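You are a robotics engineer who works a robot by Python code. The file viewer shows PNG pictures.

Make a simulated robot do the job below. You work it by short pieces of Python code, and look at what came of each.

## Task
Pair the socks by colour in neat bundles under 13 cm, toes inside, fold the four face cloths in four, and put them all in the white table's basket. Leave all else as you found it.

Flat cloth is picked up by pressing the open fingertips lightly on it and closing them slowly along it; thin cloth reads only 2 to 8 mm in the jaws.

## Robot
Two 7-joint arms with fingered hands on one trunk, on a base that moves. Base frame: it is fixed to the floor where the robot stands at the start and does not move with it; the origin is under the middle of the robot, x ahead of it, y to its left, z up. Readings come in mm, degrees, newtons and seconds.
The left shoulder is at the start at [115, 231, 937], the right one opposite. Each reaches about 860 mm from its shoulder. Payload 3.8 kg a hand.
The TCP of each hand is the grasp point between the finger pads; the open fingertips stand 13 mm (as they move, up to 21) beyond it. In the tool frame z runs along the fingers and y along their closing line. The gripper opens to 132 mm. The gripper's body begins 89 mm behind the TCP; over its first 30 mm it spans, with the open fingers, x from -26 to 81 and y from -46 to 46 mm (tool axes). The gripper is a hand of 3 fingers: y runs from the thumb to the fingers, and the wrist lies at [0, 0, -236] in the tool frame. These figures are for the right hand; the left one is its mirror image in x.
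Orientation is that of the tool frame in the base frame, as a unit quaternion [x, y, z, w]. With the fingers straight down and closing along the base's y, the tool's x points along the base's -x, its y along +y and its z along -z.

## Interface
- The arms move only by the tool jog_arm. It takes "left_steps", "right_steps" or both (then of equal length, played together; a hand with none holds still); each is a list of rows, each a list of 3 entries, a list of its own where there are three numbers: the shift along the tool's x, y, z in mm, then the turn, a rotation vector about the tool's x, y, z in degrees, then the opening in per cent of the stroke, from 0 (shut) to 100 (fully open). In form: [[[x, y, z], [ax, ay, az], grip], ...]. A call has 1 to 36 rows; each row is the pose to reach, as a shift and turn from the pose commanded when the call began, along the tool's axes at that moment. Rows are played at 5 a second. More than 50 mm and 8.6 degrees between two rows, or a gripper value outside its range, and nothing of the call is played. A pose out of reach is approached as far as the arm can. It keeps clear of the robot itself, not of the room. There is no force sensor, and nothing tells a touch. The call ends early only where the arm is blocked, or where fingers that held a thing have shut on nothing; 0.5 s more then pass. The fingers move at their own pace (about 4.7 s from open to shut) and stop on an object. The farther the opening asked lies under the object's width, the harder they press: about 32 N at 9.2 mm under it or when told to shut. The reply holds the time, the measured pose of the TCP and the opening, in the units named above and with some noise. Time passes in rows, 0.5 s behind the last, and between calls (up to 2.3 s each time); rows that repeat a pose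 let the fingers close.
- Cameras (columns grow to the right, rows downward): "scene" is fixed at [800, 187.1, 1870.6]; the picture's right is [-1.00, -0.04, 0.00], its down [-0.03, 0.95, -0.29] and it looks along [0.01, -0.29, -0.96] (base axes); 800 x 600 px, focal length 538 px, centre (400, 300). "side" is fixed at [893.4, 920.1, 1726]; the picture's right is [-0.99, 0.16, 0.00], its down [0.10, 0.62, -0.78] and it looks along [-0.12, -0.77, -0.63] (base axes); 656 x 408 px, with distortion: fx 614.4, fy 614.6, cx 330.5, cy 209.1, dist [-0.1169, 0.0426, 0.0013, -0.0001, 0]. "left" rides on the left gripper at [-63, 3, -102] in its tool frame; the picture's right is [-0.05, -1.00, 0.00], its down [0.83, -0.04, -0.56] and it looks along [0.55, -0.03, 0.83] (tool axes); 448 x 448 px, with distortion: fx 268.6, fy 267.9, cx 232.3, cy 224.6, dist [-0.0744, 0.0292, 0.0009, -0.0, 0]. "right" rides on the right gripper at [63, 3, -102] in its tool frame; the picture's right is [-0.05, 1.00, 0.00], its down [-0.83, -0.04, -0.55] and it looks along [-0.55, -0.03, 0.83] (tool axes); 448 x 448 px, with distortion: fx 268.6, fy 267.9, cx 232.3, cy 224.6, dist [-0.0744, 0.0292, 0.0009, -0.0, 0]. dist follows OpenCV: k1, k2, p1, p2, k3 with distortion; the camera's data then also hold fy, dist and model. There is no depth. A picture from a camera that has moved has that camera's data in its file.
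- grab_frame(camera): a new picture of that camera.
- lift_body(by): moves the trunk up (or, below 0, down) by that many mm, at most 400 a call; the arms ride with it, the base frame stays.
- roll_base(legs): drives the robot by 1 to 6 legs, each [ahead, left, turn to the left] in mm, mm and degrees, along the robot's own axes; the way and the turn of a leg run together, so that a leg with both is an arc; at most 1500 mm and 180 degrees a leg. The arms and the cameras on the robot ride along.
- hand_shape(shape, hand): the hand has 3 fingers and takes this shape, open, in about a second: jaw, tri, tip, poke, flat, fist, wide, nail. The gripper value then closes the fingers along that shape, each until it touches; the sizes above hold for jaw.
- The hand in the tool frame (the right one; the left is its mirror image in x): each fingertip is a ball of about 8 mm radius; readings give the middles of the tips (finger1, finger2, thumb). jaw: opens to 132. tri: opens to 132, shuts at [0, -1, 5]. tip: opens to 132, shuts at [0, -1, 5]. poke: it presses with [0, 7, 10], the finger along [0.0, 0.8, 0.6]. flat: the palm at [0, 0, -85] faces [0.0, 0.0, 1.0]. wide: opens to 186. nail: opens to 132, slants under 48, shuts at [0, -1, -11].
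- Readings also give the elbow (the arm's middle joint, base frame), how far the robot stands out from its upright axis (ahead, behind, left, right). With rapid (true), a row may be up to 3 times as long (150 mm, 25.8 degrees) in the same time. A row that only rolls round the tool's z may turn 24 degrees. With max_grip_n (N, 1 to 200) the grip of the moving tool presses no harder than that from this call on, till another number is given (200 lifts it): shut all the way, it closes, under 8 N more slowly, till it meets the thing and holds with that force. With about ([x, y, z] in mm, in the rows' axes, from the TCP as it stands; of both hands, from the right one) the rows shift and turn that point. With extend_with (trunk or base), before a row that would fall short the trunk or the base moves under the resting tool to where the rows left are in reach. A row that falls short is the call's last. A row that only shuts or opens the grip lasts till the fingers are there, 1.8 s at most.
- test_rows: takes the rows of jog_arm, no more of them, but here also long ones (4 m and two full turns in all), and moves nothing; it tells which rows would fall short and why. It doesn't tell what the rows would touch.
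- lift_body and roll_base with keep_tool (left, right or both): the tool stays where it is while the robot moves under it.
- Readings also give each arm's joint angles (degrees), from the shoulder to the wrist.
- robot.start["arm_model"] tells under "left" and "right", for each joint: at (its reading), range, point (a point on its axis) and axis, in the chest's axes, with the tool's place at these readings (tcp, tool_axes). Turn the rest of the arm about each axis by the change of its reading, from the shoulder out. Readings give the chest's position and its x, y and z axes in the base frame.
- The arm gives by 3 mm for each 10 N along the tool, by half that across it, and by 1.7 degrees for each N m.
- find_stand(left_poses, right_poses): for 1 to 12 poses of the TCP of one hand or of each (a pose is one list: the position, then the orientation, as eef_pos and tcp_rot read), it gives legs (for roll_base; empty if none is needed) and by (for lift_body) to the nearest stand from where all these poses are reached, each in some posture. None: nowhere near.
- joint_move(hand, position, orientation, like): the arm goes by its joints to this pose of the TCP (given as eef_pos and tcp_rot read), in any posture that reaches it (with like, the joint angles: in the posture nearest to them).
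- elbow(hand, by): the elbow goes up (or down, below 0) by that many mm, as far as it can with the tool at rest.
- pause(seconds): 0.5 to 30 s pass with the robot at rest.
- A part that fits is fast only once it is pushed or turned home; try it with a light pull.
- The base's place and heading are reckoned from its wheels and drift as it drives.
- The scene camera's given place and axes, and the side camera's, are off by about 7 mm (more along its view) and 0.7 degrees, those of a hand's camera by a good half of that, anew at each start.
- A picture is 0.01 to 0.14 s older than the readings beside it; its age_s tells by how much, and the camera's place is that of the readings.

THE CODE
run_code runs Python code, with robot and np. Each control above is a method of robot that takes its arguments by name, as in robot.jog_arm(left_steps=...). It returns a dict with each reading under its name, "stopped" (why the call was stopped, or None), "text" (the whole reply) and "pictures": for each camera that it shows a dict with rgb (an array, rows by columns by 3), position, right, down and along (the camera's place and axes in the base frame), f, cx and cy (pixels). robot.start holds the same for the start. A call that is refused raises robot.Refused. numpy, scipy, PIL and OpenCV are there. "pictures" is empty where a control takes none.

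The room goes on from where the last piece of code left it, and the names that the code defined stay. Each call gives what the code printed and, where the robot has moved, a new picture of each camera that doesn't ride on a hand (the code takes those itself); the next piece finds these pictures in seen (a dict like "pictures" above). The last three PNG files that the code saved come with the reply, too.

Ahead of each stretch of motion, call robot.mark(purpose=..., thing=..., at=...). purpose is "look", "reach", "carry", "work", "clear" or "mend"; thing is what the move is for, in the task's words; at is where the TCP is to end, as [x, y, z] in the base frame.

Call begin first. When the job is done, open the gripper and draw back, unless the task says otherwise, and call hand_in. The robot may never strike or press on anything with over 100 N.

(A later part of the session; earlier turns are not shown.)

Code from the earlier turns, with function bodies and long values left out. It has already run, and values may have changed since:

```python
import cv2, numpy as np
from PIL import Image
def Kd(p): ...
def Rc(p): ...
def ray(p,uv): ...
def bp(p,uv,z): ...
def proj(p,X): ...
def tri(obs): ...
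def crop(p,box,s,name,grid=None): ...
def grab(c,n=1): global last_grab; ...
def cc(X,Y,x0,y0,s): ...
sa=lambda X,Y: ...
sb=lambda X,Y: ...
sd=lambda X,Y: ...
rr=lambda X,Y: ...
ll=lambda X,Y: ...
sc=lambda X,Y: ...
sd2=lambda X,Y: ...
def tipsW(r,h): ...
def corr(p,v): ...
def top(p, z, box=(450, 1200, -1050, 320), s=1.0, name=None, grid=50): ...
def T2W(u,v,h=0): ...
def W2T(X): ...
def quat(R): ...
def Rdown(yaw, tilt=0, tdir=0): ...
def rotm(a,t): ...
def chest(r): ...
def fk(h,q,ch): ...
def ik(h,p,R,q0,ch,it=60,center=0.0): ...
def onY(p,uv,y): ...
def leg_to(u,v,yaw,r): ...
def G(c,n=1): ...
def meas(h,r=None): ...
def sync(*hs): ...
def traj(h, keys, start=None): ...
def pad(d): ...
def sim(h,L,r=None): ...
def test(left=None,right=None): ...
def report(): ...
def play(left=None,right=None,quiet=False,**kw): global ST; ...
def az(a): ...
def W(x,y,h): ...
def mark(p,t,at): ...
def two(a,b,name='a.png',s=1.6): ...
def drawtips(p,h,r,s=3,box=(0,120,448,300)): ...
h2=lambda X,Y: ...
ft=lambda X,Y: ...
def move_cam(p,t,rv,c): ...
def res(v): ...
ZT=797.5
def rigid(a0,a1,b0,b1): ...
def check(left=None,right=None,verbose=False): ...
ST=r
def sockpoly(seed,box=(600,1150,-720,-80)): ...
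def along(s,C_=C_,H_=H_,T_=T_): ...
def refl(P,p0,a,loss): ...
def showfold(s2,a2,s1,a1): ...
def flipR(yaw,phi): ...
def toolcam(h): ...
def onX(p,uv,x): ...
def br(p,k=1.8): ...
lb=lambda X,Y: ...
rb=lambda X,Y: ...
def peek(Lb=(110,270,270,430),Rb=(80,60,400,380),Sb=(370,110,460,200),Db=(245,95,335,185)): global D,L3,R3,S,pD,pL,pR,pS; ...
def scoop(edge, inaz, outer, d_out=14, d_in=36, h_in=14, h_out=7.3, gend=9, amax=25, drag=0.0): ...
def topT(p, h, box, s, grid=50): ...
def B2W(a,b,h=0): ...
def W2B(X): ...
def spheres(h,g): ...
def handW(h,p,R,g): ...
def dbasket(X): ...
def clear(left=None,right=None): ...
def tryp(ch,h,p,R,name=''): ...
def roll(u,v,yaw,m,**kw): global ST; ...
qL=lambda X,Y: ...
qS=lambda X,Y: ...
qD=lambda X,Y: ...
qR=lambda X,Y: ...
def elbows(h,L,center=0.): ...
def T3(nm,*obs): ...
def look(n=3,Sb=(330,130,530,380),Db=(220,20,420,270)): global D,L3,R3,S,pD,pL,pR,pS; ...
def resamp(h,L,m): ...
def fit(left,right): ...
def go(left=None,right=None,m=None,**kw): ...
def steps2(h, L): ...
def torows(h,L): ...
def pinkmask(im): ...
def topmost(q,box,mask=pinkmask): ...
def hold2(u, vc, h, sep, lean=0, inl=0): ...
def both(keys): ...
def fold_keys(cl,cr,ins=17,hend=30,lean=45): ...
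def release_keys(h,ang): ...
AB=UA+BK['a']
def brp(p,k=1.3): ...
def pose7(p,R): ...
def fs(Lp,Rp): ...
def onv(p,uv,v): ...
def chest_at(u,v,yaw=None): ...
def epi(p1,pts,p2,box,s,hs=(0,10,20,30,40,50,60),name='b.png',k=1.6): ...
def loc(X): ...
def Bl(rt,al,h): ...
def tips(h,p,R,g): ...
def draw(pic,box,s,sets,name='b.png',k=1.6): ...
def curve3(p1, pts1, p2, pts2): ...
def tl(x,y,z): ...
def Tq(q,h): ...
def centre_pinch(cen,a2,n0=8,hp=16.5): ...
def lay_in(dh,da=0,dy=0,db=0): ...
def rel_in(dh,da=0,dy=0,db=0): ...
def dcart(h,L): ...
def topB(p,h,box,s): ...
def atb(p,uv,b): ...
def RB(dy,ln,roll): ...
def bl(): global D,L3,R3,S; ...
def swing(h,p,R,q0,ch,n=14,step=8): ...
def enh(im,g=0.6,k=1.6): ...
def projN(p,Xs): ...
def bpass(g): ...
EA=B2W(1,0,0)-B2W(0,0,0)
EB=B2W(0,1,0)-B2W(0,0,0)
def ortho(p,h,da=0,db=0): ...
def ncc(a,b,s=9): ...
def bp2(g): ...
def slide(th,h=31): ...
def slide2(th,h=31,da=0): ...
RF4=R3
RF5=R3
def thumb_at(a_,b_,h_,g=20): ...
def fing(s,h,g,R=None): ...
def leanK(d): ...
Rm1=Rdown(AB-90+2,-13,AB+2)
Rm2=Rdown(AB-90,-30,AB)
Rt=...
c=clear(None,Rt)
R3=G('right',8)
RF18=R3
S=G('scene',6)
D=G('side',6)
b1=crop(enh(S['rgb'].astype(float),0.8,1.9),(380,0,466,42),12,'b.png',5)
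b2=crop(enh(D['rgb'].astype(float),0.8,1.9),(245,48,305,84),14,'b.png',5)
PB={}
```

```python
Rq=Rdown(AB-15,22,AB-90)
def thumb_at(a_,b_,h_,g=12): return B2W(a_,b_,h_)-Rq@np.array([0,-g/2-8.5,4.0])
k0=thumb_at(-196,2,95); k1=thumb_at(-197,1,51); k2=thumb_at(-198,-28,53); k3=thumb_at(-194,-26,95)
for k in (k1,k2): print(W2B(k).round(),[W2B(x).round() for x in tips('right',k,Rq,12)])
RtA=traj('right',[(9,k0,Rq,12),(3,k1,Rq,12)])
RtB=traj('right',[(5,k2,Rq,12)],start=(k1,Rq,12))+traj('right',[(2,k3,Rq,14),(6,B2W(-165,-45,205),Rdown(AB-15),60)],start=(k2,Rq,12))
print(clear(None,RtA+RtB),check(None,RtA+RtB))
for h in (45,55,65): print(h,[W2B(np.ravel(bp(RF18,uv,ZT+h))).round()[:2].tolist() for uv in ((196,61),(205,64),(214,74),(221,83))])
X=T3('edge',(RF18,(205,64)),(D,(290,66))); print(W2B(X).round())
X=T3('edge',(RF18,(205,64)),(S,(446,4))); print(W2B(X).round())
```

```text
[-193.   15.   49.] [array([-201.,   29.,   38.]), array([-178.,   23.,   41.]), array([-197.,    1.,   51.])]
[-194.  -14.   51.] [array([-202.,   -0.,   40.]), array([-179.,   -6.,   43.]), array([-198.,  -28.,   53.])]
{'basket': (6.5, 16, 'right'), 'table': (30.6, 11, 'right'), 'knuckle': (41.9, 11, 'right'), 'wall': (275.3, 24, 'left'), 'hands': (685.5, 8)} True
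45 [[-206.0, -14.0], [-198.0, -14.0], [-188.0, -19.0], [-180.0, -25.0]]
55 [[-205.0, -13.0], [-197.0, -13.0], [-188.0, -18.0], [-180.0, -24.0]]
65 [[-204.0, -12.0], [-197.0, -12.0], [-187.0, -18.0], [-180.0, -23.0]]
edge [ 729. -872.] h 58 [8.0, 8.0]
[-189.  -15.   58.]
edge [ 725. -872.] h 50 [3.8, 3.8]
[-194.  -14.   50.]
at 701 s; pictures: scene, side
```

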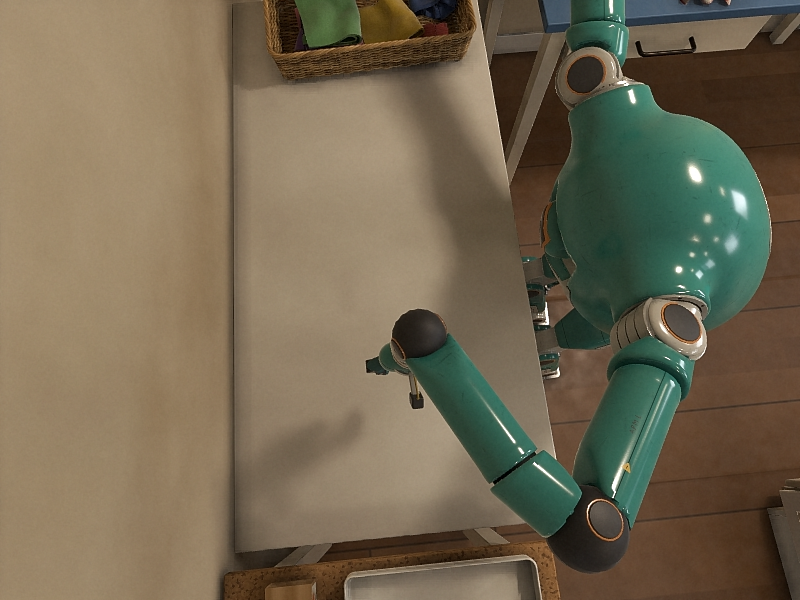

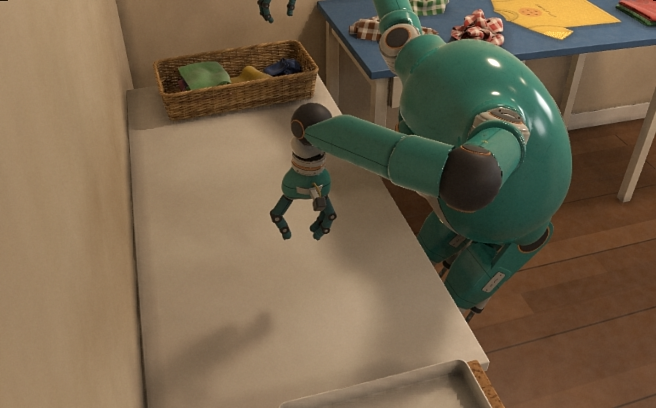

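```python
k1=thumb_at(-197,1,47)
RtA=traj('right',[(9,k0,Rq,12),(3,k1,Rq,12)])
go(None,RtA,('mend','blue sock bundle, inner cuff'))
R3=G('right',5); RF19=R3
a=crop(enh(R3['rgb'].astype(float),0.8,1.8),(40,60,400,340),3.6,'a.png',20)
for X in ((-212,-14,40),(-196,-14,49),(-180,-24,55),(-222,-58,40)): print(X,proj(R3,B2W(*X)).round())
```

```text
clear {'basket': (6.7, 11, 'right'), 'table': (26.6, 11, 'right'), 'knuckle': (37.9, 11, 'right'), 'wall': (275.3, 11, 'left'), 'hands': (685.5, 8)}
left T [ 284.5 -289.4  150.3] W [808.   28.8 947.8] err [0.1 0.  0.1] rot 0.0 w 38.8 tips [[-11.2, 28.2, 5.3], [11.9, 28.2, 5.2], [-0.1, -28.3, 3.4]] q [134.  81. -95. 119. -76.  80.  64.] elb [590.8, 253.1, 1211.0]
right T [   81.7 -1142.3    44.9] W [ 720.5 -843.5  842.4] err [ 0.5 -0.7 -0.6] rot 0.2 w 11.6 tips [[12.0, 13.6, 5.1], [-11.6, 13.5, 5.3], [0.7, -14.8, 3.8]] q [ 82. 136. -92. 120. -99.  56. 116.] elb [455.0, -751.9, 1227.0]
t 704.0 chest [413.2, -237.9, 1078.9]
(-212, -14, 40) [174. 167.]
(-196, -14, 49) [179. 206.]
(-180, -24, 55) [171. 239.]
(-222, -58, 40) [103. 162.]
at 704 s; pictures: scene, side, a.png
```

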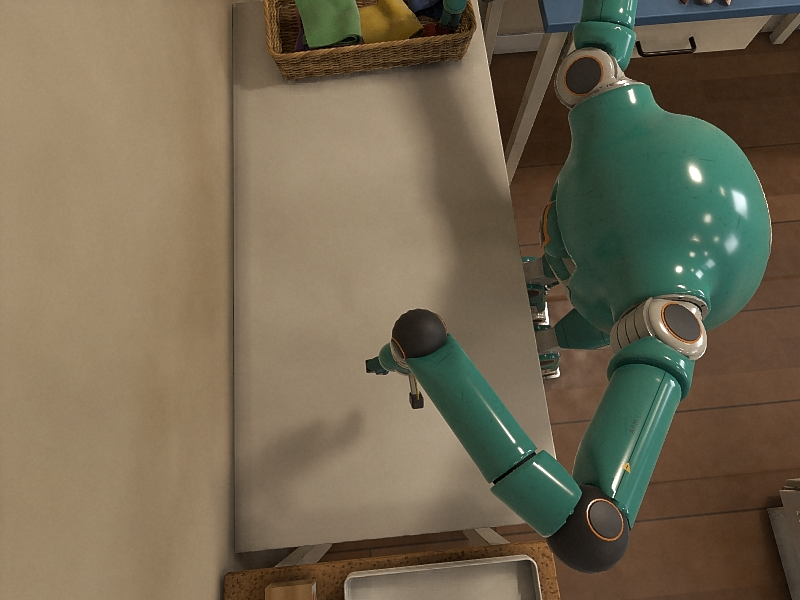

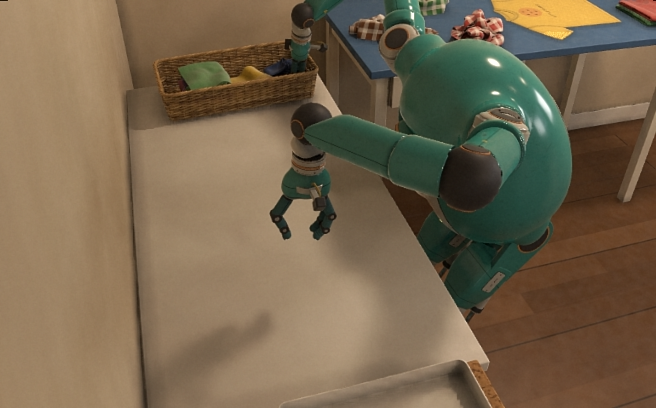

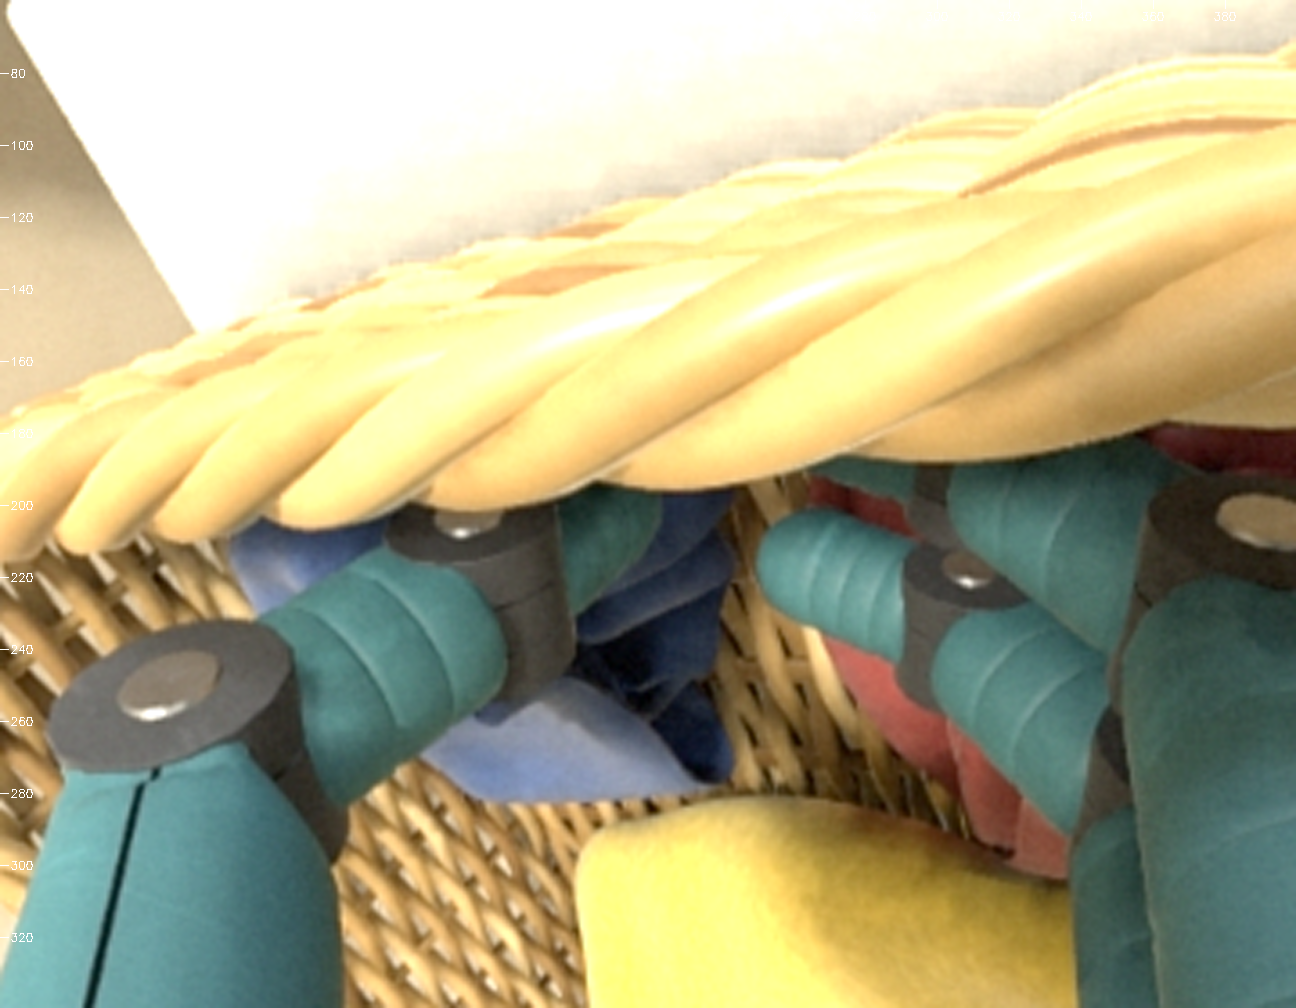

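```python
k2=thumb_at(-197,-29,51); k3=thumb_at(-193,-26,95)
RtB=traj('right',[(5,k2,Rq,12)])+traj('right',[(2,k3,Rq,14),(6,B2W(-150,-22,205),Rdown(AB-15),70)],start=(k2,Rq,12))
go(None,RtB,('mend','blue sock bundle, inner cuff'))
R3=G('right',10); RF20=R3; S=G('scene',8); D=G('side',8)
a=crop(enh(R3['rgb'].astype(float),0.8,1.8),(90,0,400,260),4.4,'a.png',10)
b1=crop(enh(S['rgb'].astype(float),0.8,1.9),(380,0,466,42),12,'b.png',5); b2=crop(enh(D['rgb'].astype(float),0.8,1.9),(245,48,305,84),14,'b.png',5)
Image.fromarray(np.hstack([b1[:504],b2[:504]])).save('b.png')
print(W2B(np.array(R3['position'])).round())
```

```text
clear {'basket': (6.8, 0, 'right'), 'table': (27.2, 0, 'right'), 'knuckle': (38.5, 0, 'right'), 'wall': (275.3, 12, 'left'), 'hands': (691.7, 0)}
left T [ 284.6 -289.5  150.2] W [808.1  28.8 947.7] err [0.2 0.  0. ] rot 0.0 w 38.8 tips [[-11.2, 28.2, 5.3], [11.9, 28.2, 5.2], [-0.1, -28.3, 3.4]] q [134.  81. -95. 119. -76.  80.  64.] elb [591.1, 252.0, 1211.0]
right T [  127.  -1177.    204.8] W [ 770.1 -871.8 1002.3] err [ 1.   0.4 -0.2] rot 0.4 w 69.6 tips [[12.3, 43.2, 5.5], [-12.9, 43.2, 5.7], [0.4, -44.2, 3.7]] q [ 89. 128. -71.  79. -66.  93.  78.] elb [492.0, -762.0, 1210.0]
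t 707.1 chest [413.4, -238.0, 1079.2]
[-206.   -6.  309.]
at 707 s; pictures: scene, side, a.png, b.png
```

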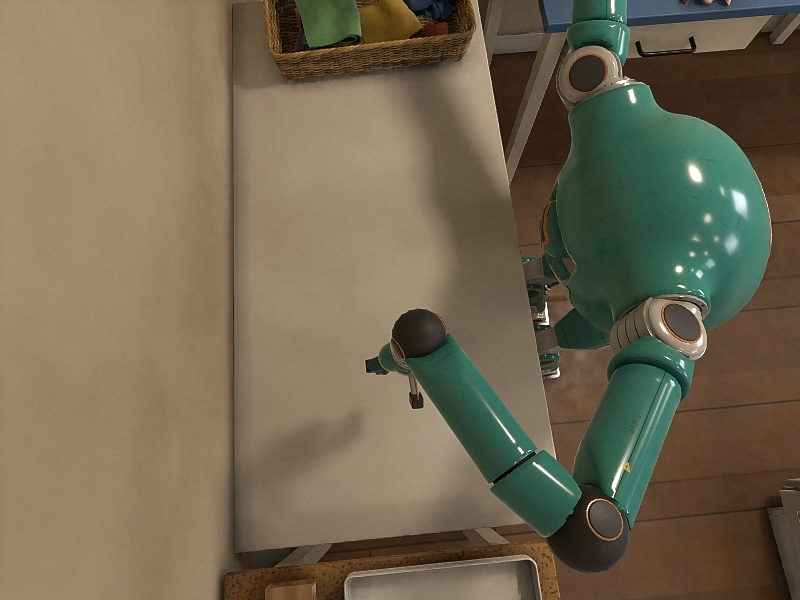

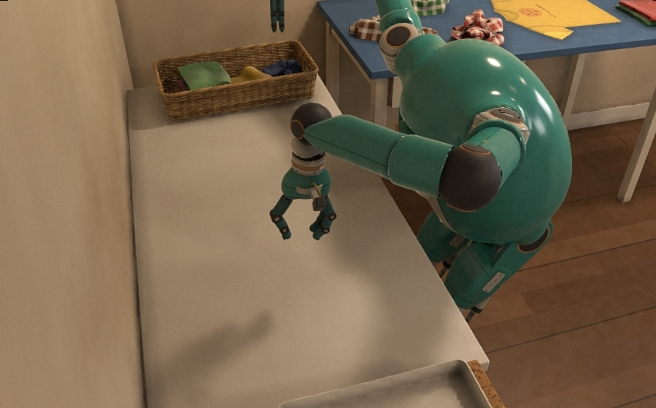

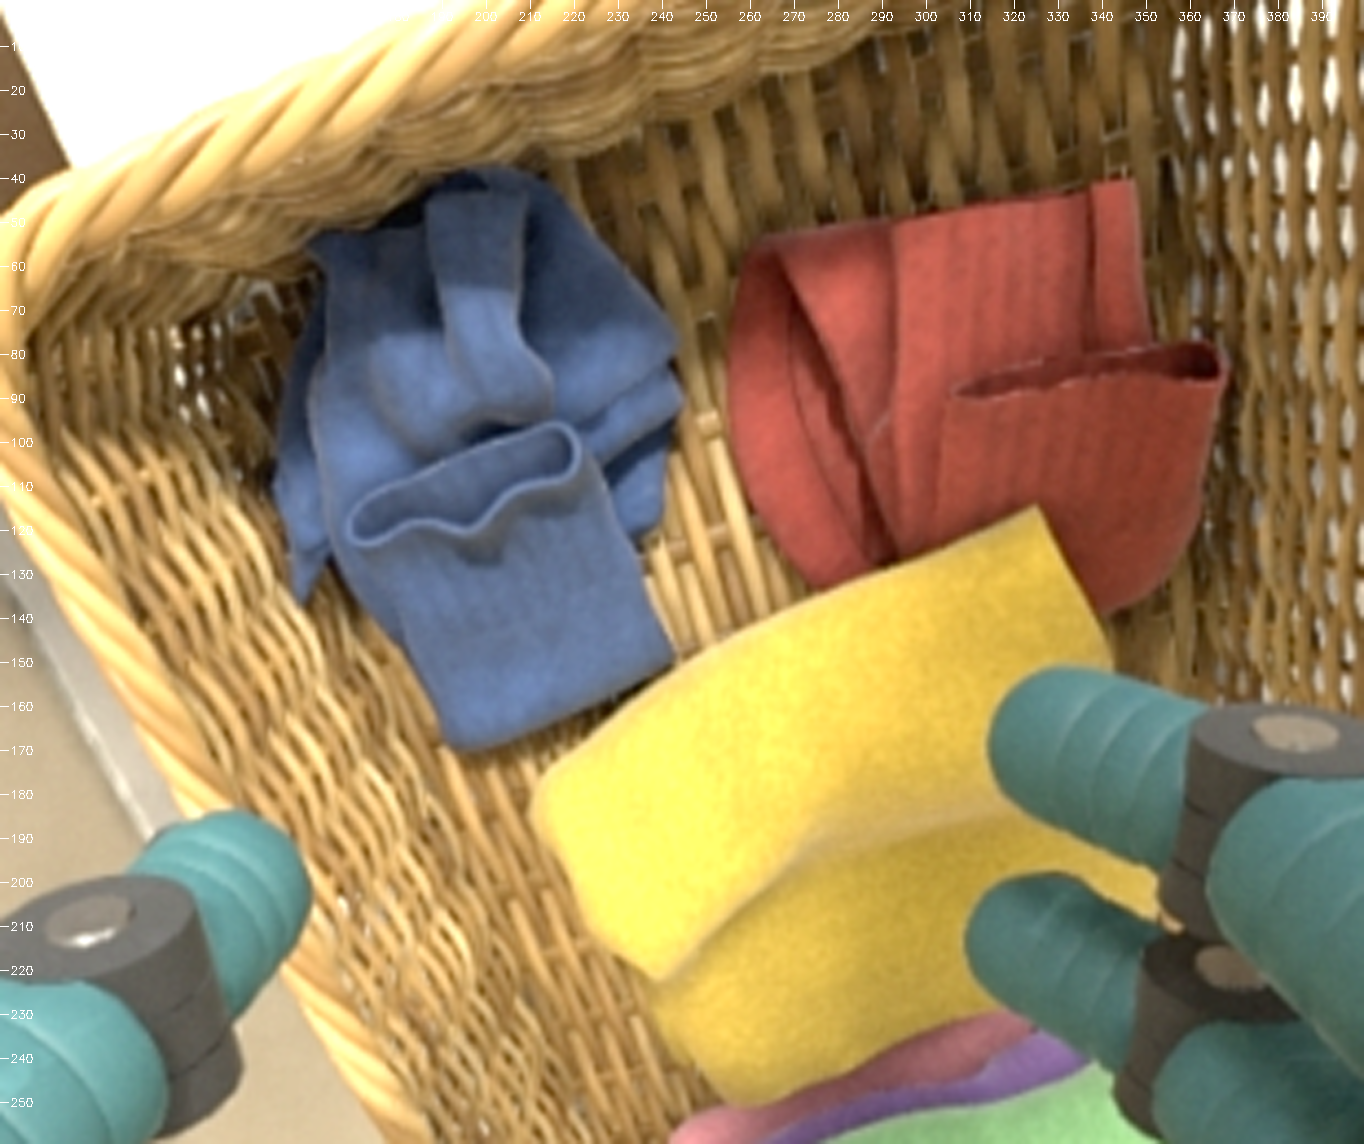

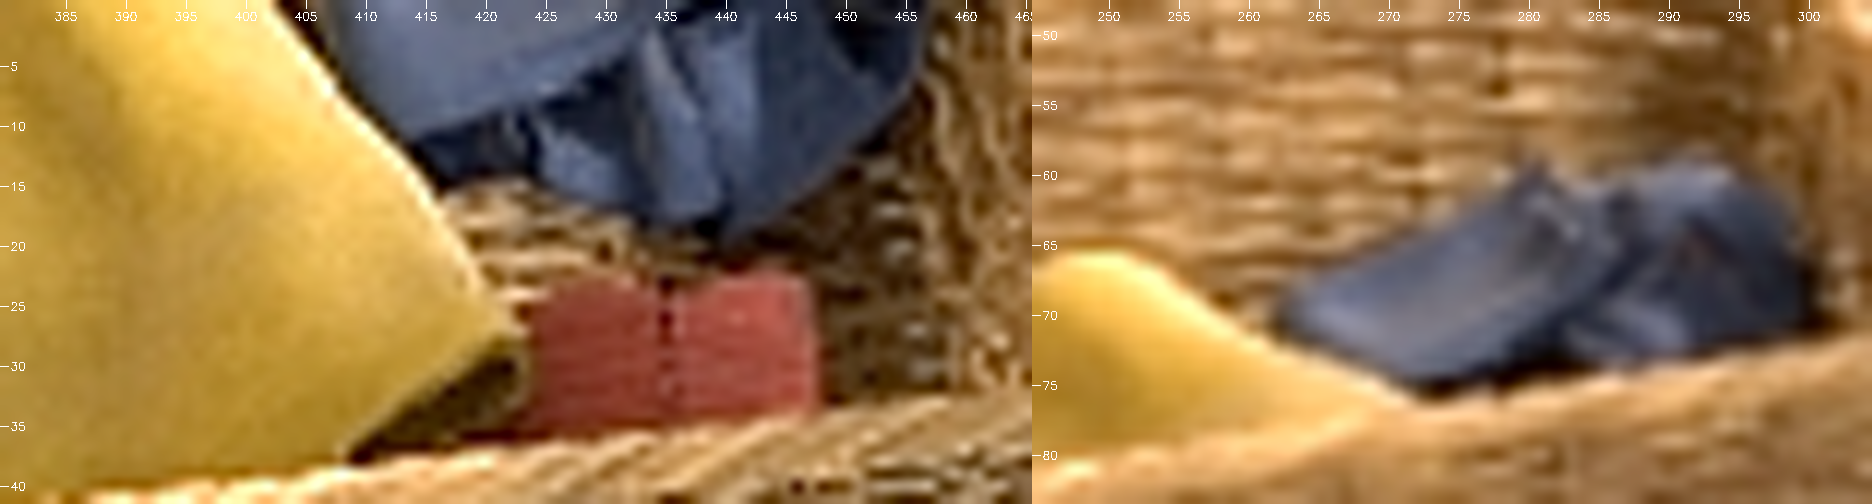

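```python
def P3(nm,*o):
    X,e=tri(list(o)); q=W2B(X); print(nm,q.round(),e); return q
Bp=[P3('front right',(RF20,(193,170)),(D,(261.7,70))),P3('front right18',(RF20,(193,170)),(RF18,(266,156))),P3('front left',(RF20,(243,150)),(S,(412.5,11.5))),P3('back',(RF20,(210,39)),(S,(456,6)),(D,(300,70))),P3('left',(RF20,(244,79)),(S,(440,19))),P3('right tip',(RF20,(158,136)),(RF18,(220,162))),P3('back right',(RF20,(159.5,55)),(RF18,(170,105)))]
out=[((193,170),22),((243,150),24),((244,90),16),((244,79),19),((229,60),22),((213,40),28),((202,37),30),((159.5,55),36),((152,110),18),((158,136),28),((209,43),48),((186,44),48),((169,121),60),((219,96),60)]
Xs=np.array([W2B(np.ravel(bp(RF20,uv,ZT+h))) for uv,h in out]); print(Xs.round().tolist())
d=np.linalg.norm(Xs[:,None]-Xs[None],axis=2); ij=np.dstack(np.unravel_index(np.argsort(-d.ravel()),d.shape))[0][:10:2]; print([(tuple(int(x) for x in k),round(float(d[tuple(k)]))) for k in ij])
print('red')
Rp_=[P3('back right',(RF20,(263,54)),(RF5,(276,121))),P3('tab',(RF20,(347.5,40.5)),(RF4,(285,229))),P3('cuff corner',(RF20,(368,81)),(RF4,(253,222)))]
out=[((263,54),17),((347.5,40.5),42),((368,81),45),((362,117),22),((352,133),18),((339,139),18),((276,133),12),((255,92),10)]
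Xs=np.array([W2B(np.ravel(bp(RF20,uv,ZT+h))) for uv,h in out]); print(Xs.round().tolist())
d=np.linalg.norm(Xs[:,None]-Xs[None],axis=2); ij=np.dstack(np.unravel_index(np.argsort(-d.ravel()),d.shape))[0][:8:2]; print([(tuple(int(x) for x in k),round(float(d[tuple(k)]))) for k in ij])
```

```text
front right [-105.  -86.   23.] [0.9, 0.9]
front right18 [-119.  -74.   62.] [0.5, 0.5]
front left [-111.  -25.   28.] [0.9, 0.9]
back [-217.  -22.   35.] [0.6, 1.0, 1.2]
left [-176.   -4.   17.] [0.4, 0.4]
right tip [-162.  -89.   72.] [0.1, 0.1]
back right [-219.  -57.   67.] [4.5, 4.5]
[[-105.0, -86.0, 22.0], [-111.0, -25.0, 24.0], [-167.0, -7.0, 16.0], [-177.0, -4.0, 19.0], [-197.0, -12.0, 22.0], [-216.0, -21.0, 28.0], [-221.0, -29.0, 30.0], [-220.0, -69.0, 36.0], [-179.0, -102.0, 18.0], [-154.0, -105.0, 28.0], [-214.0, -23.0, 48.0], [-220.0, -42.0, 48.0], [-169.0, -78.0, 60.0], [-175.0, -28.0, 60.0]]
[((0, 6), 130), ((5, 0), 129), ((0, 10), 129), ((11, 0), 126), ((1, 7), 119)]
red
back right [-192.   19.   27.] [0.8, 0.8]
tab [-182.   86.   43.] [1.8, 1.8]
cuff corner [-145.  102.   41.] [1.1, 1.1]
[[-192.0, 19.0, 17.0], [-181.0, 88.0, 42.0], [-145.0, 102.0, 45.0], [-107.0, 103.0, 22.0], [-91.0, 93.0, 18.0], [-89.0, 78.0, 18.0], [-114.0, 14.0, 12.0], [-161.0, 4.0, 10.0]]
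[((0, 4), 124), ((3, 0), 119), ((5, 0), 118), ((3, 7), 114)]
at 707 s; pictures: none, as the robot has not moved
```

```python
def Rtw(yaw,tilt,tdir): return Rdown(AB+yaw,tilt,AB+tdir)
R0=Rtw(20,12,-135); R1=Rtw(-65,10,-165)
pa=B2W(-168,-50,44)
print([W2B(x).round() for x in tips('right',pa,R0,36)])
RtA=traj('right',[(6,pa+np.array([0,0,50.])+(EA+EB)*6,R0,38),(3,pa,R0,36)])
RtA+=[(pa,R0,float(g)) for g in (31,26,21,16,11,6,0,0,0)]
pb=B2W(-160,-58,50)
RtB=traj('right',[(2,B2W(-164,-48,56),Rtw(12,12,-138),0),(9,B2W(-158,-52,56),Rtw(-58,10,-162),0),(2,pb,R1,0)],start=(pa,R0,0))
RtC=traj('right',[(4,pb+np.array([0,0,2.]),R1,26),(2,pb+np.array([0,0,36.])+EA*4,R1,30)],start=(pb,R1,0))
print(clear(None,RtA),clear(None,RtB),clear(None,RtC)); print(check(None,RtA+RtB+RtC))
```

```text
[array([-189.,  -30.,   39.]), array([-167.,  -23.,   34.]), array([-159.,  -75.,   42.])]
{'basket': (10.2, 8, 'right'), 'table': (26.6, 8, 'right'), 'knuckle': (43.1, 8, 'right'), 'wall': (275.3, 17, 'left'), 'hands': (777.2, 0)} {'basket': (19.4, 3, 'right'), 'table': (34.7, 0, 'right'), 'knuckle': (50.0, 12, 'right'), 'wall': (275.3, 12, 'left'), 'hands': (786.5, 1)} {'basket': (18.9, 3, 'right'), 'table': (34.8, 1, 'right'), 'knuckle': (50.0, 1, 'right'), 'wall': (275.3, 5, 'left'), 'hands': (801.5, 5)}
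True
at 707 s; pictures: scene, side
```

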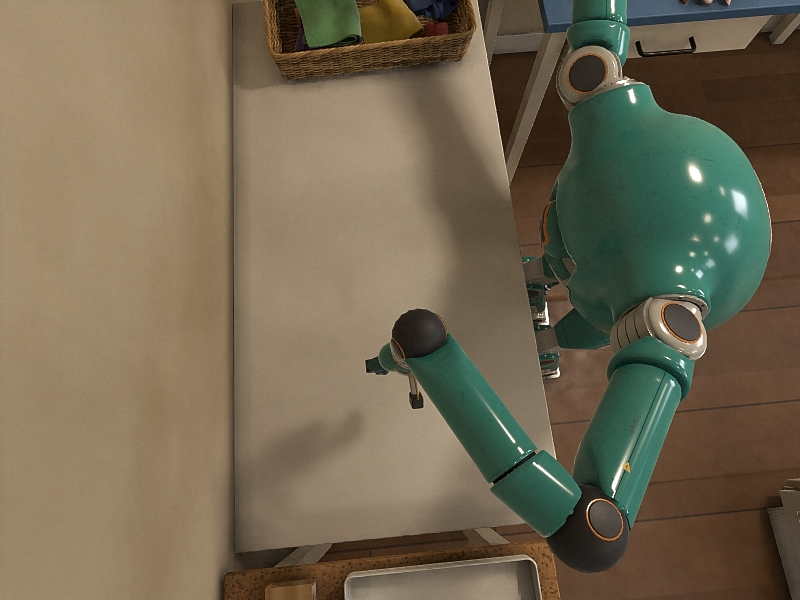

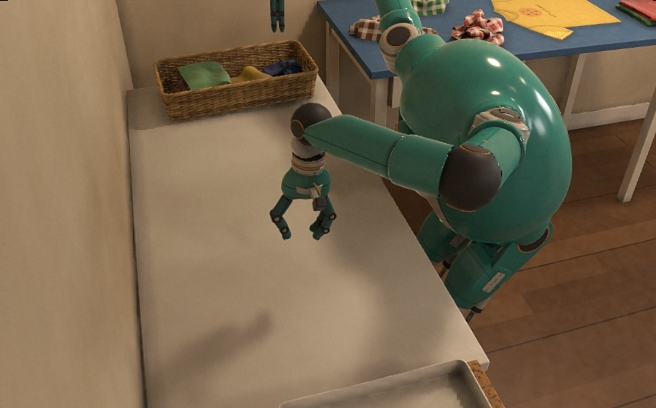

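```python
from PIL import Image
pp=G('right',6)
im=Image.fromarray(np.clip(pp['rgb'],0,255).astype(np.uint8)).resize((1120,1120),Image.LANCZOS); im.save('r_now.png')
print(clear(None,RtA))
```

```text
{'basket': (10.2, 8, 'right'), 'table': (26.6, 8, 'right'), 'knuckle': (43.1, 8, 'right'), 'wall': (275.3, 17, 'left'), 'hands': (777.2, 0)}
at 707 s; pictures: r_now.png
```

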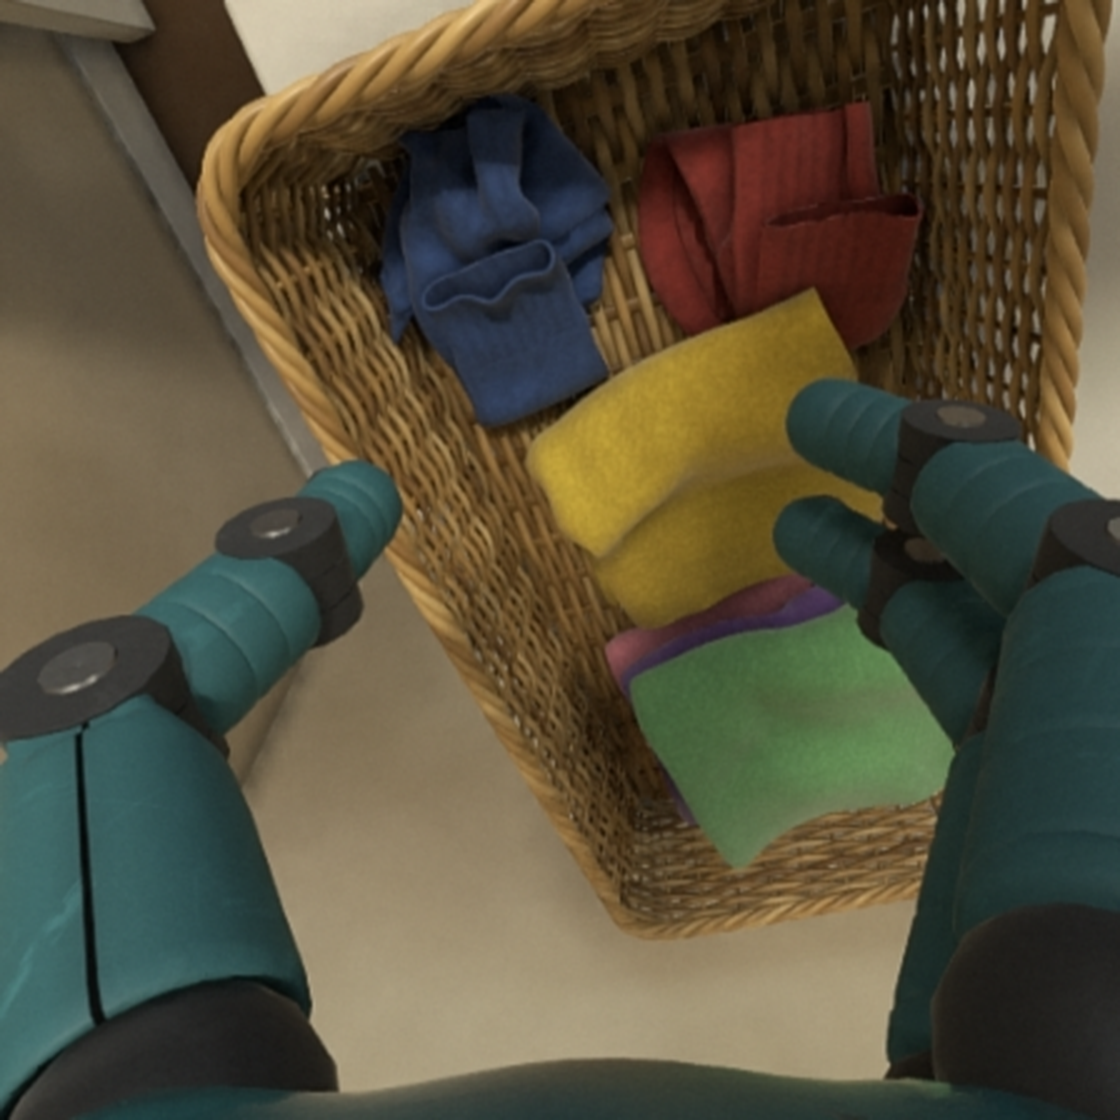

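```python
for nm,t in (('A',RtA),('B',RtB),('C',RtC)):
    print(nm,[(W2B(p).round().tolist(),round(g)) for p,R,g in t][::2])
print([W2B(x).round() for x in tips('right',*RtA[8])])
print([W2B(x).round() for x in tips('right',*RtA[-1])])
print([W2B(x).round() for x in tips('right',*RtB[-1])])
print(check(None,RtA))
```

```text
A [([-151.0, -25.0, 193.0], 65), ([-155.0, -32.0, 156.0], 54), ([-160.0, -41.0, 113.0], 43), ([-164.0, -47.0, 74.0], 37), ([-168.0, -50.0, 44.0], 36), ([-168.0, -50.0, 44.0], 26), ([-168.0, -50.0, 44.0], 16), ([-168.0, -50.0, 44.0], 6), ([-168.0, -50.0, 44.0], 0)]
B [([-166.0, -49.0, 51.0], 0), ([-163.0, -48.0, 56.0], 0), ([-161.0, -49.0, 56.0], 0), ([-159.0, -50.0, 56.0], 0), ([-158.0, -51.0, 56.0], 0), ([-158.0, -52.0, 56.0], 0), ([-160.0, -58.0, 50.0], 0)]
C [([-160.0, -58.0, 50.0], 6), ([-160.0, -58.0, 51.0], 20), ([-158.0, -58.0, 68.0], 28)]
[array([-189.,  -30.,   39.]), array([-167.,  -23.,   34.]), array([-159.,  -75.,   42.])]
[array([-183.,  -47.,   40.]), array([-160.,  -39.,   36.]), array([-166.,  -59.,   41.])]
[array([-159.,  -44.,   44.]), array([-149.,  -66.,   43.]), array([-168.,  -62.,   47.])]
True
at 707 s; pictures: scene, side
```

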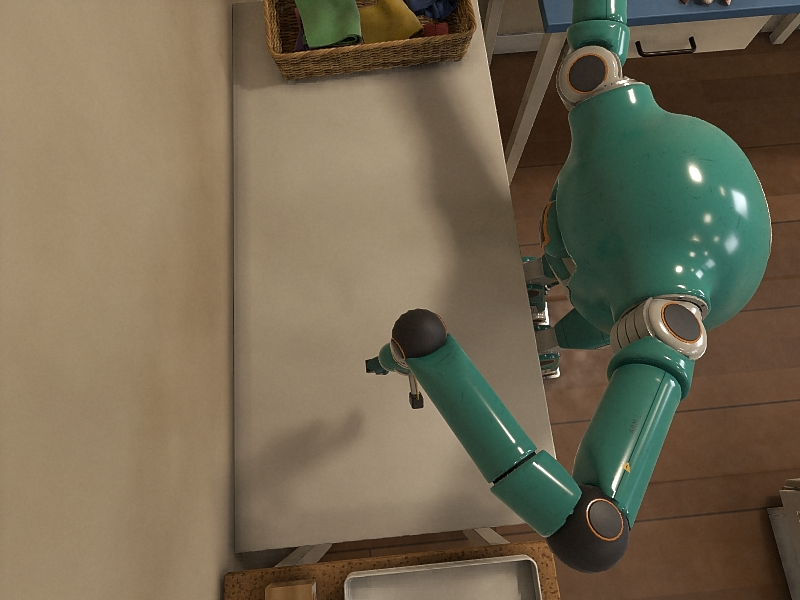

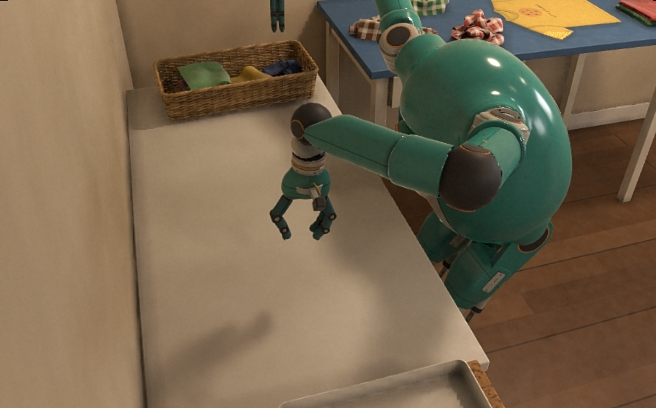

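```python
go(None,RtA,('mend','blue sock bundle'))
print(ST['right_width'],ST['stopped'])
pp=G('right',3)
crop(br(pp,1.6),(0,0,448,448),2.5,'r_now.png',20)
D=G('side',4); crop(br(D,1.7),(190,10,330,110),8,'a.png',10)
```

```text
clear {'basket': (10.2, 8, 'right'), 'table': (26.6, 8, 'right'), 'knuckle': (43.1, 8, 'right'), 'wall': (275.3, 17, 'left'), 'hands': (777.2, 0)}
left T [ 284.5 -289.4  150.2] W [808.   28.8 947.7] err [0.1 0.  0. ] rot 0.0 w 38.8 tips [[-11.2, 28.2, 5.3], [11.9, 28.2, 5.2], [-0.1, -28.3, 3.4]] q [134.  81. -95. 119. -76.  80.  64.] elb [590.8, 253.0, 1211.0]
right T [  110.3 -1206.2    44. ] W [ 757.4 -903.   841.5] err [ 1.1 -0.1  0. ] rot 0.3 w 12.0 tips [[12.1, 10.9, 3.2], [-11.3, 10.8, 3.6], [0.1, -8.4, 0.3]] q [ 83. 122. -90.  86. -74.  69.  50.] elb [526.1, -768.0, 1190.1]
t 711.3 chest [413.3, -237.9, 1079.0]
12.0 None
at 713 s; pictures: scene, side, r_now.png, a.png
```

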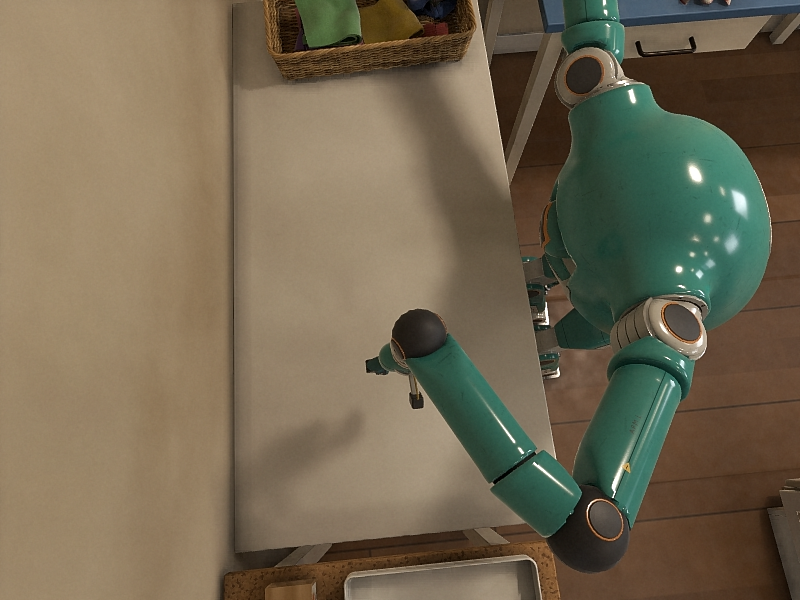

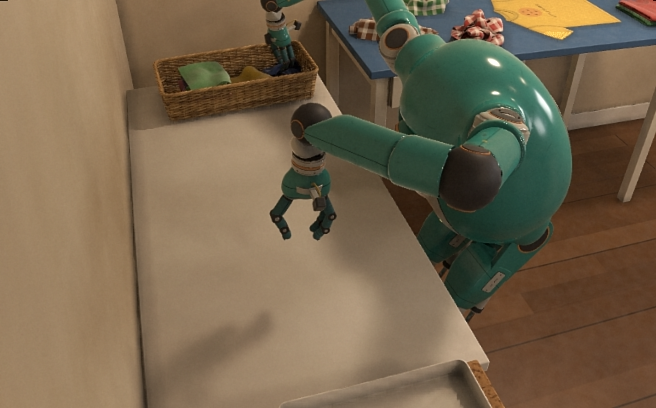

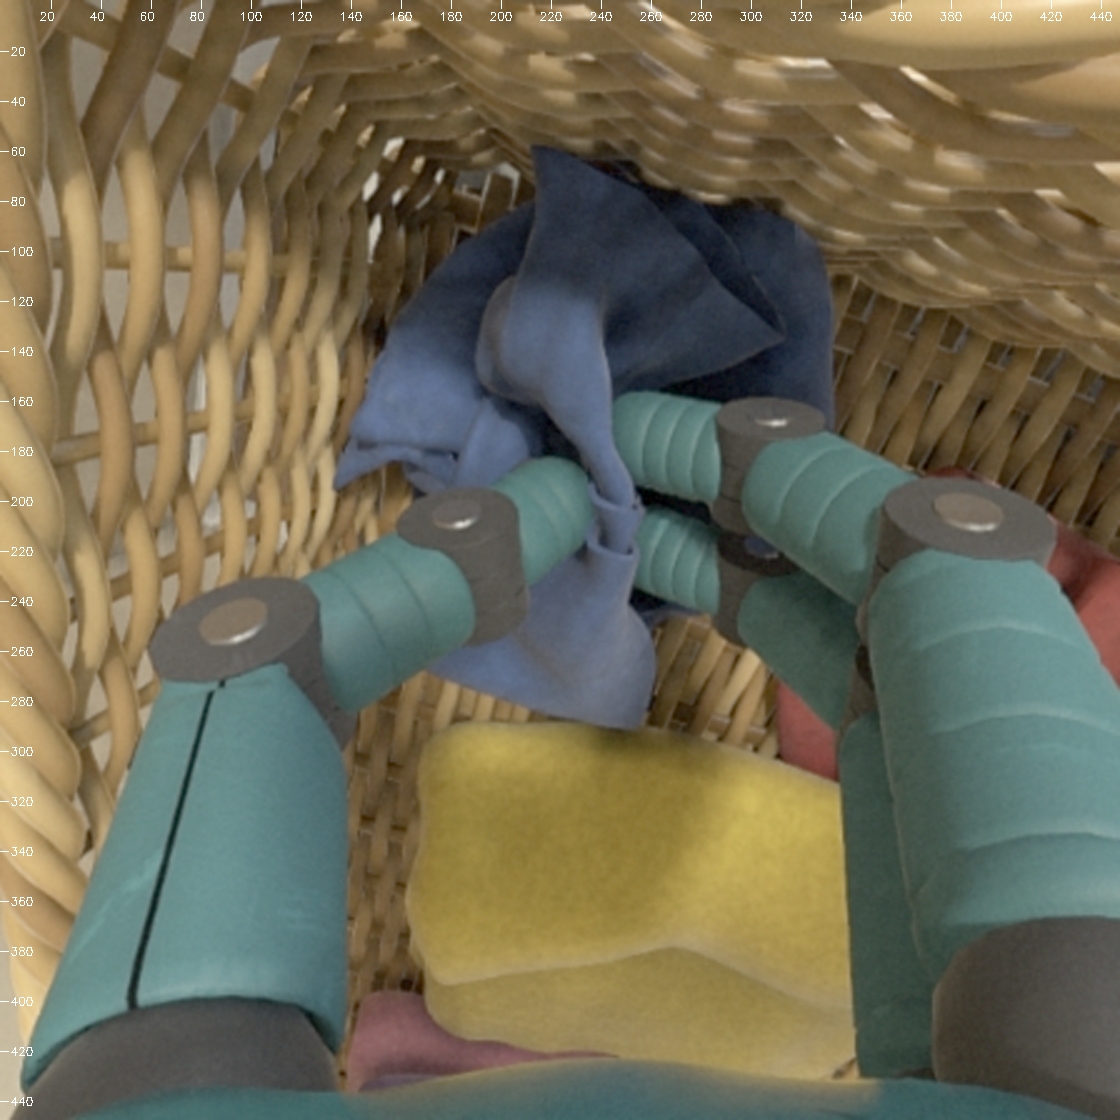

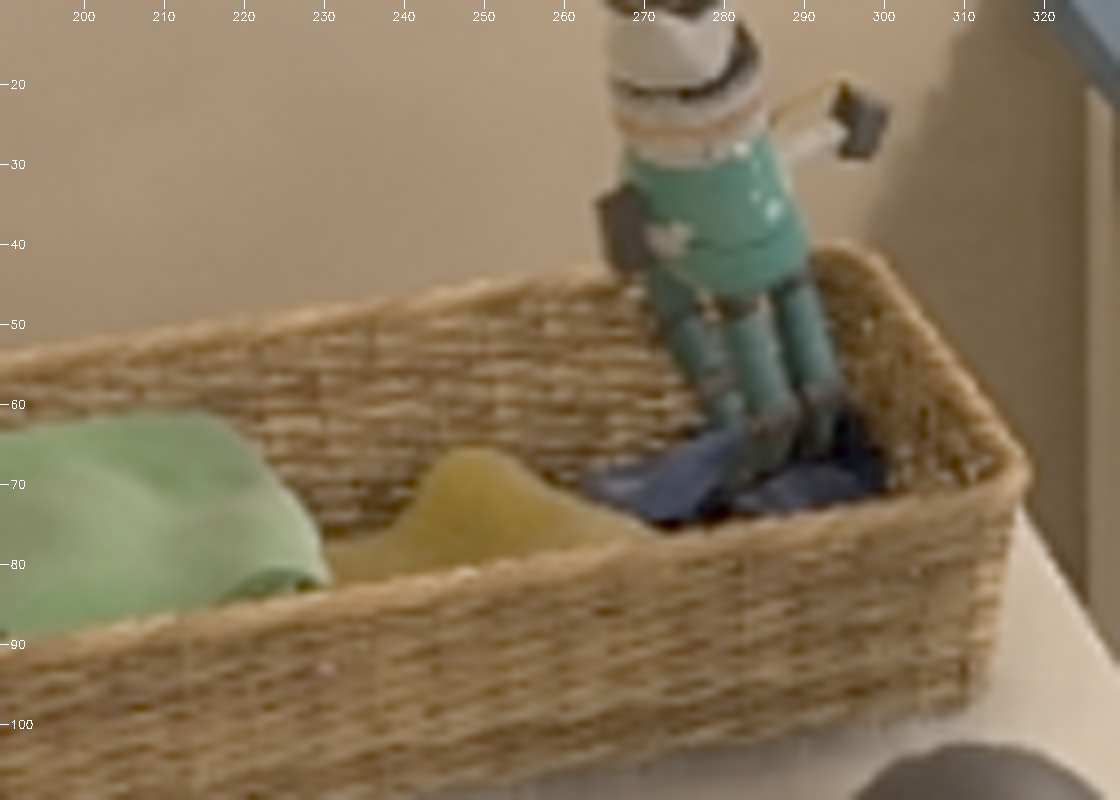

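```python
go(None,RtB,('mend','blue sock bundle'))
print(ST['right_width'],ST['stopped'])
pp=G('right',3); RT1=pp
crop(br(pp,1.6),(0,0,448,448),2.5,'r_now.png',20)
D=G('side',4); crop(br(D,1.7),(190,10,330,110),8,'a.png',10)
S=G('scene',4); crop(br(S,1.7),(310,0,480,70),7,'b.png',10)
```

```text
clear {'basket': (19.4, 3, 'right'), 'table': (34.7, 0, 'right'), 'knuckle': (50.0, 12, 'right'), 'wall': (275.3, 12, 'left'), 'hands': (786.5, 1)}
left T [ 284.5 -289.4  150.2] W [808.   28.8 947.7] err [0.1 0.  0. ] rot 0.0 w 38.8 tips [[-11.2, 28.2, 5.3], [11.9, 28.2, 5.2], [-0.1, -28.3, 3.4]] q [134.  81. -95. 119. -76.  80.  64.] elb [590.8, 253.0, 1211.0]
right T [  118.7 -1213.8    49.7] W [ 766.7 -909.4  847.2] err [ 1.1 -0.  -0.3] rot 0.1 w 10.4 tips [[11.9, 8.5, 2.9], [-11.7, 11.1, 3.5], [-0.4, -5.9, -0.1]] q [ 75. 117. -83.  75. -65.  74. 126.] elb [550.9, -768.0, 1180.1]
t 715.8 chest [413.4, -238.0, 1079.0]
10.4 None
at 716 s; pictures: scene, side, r_now.png, a.png, b.png
```

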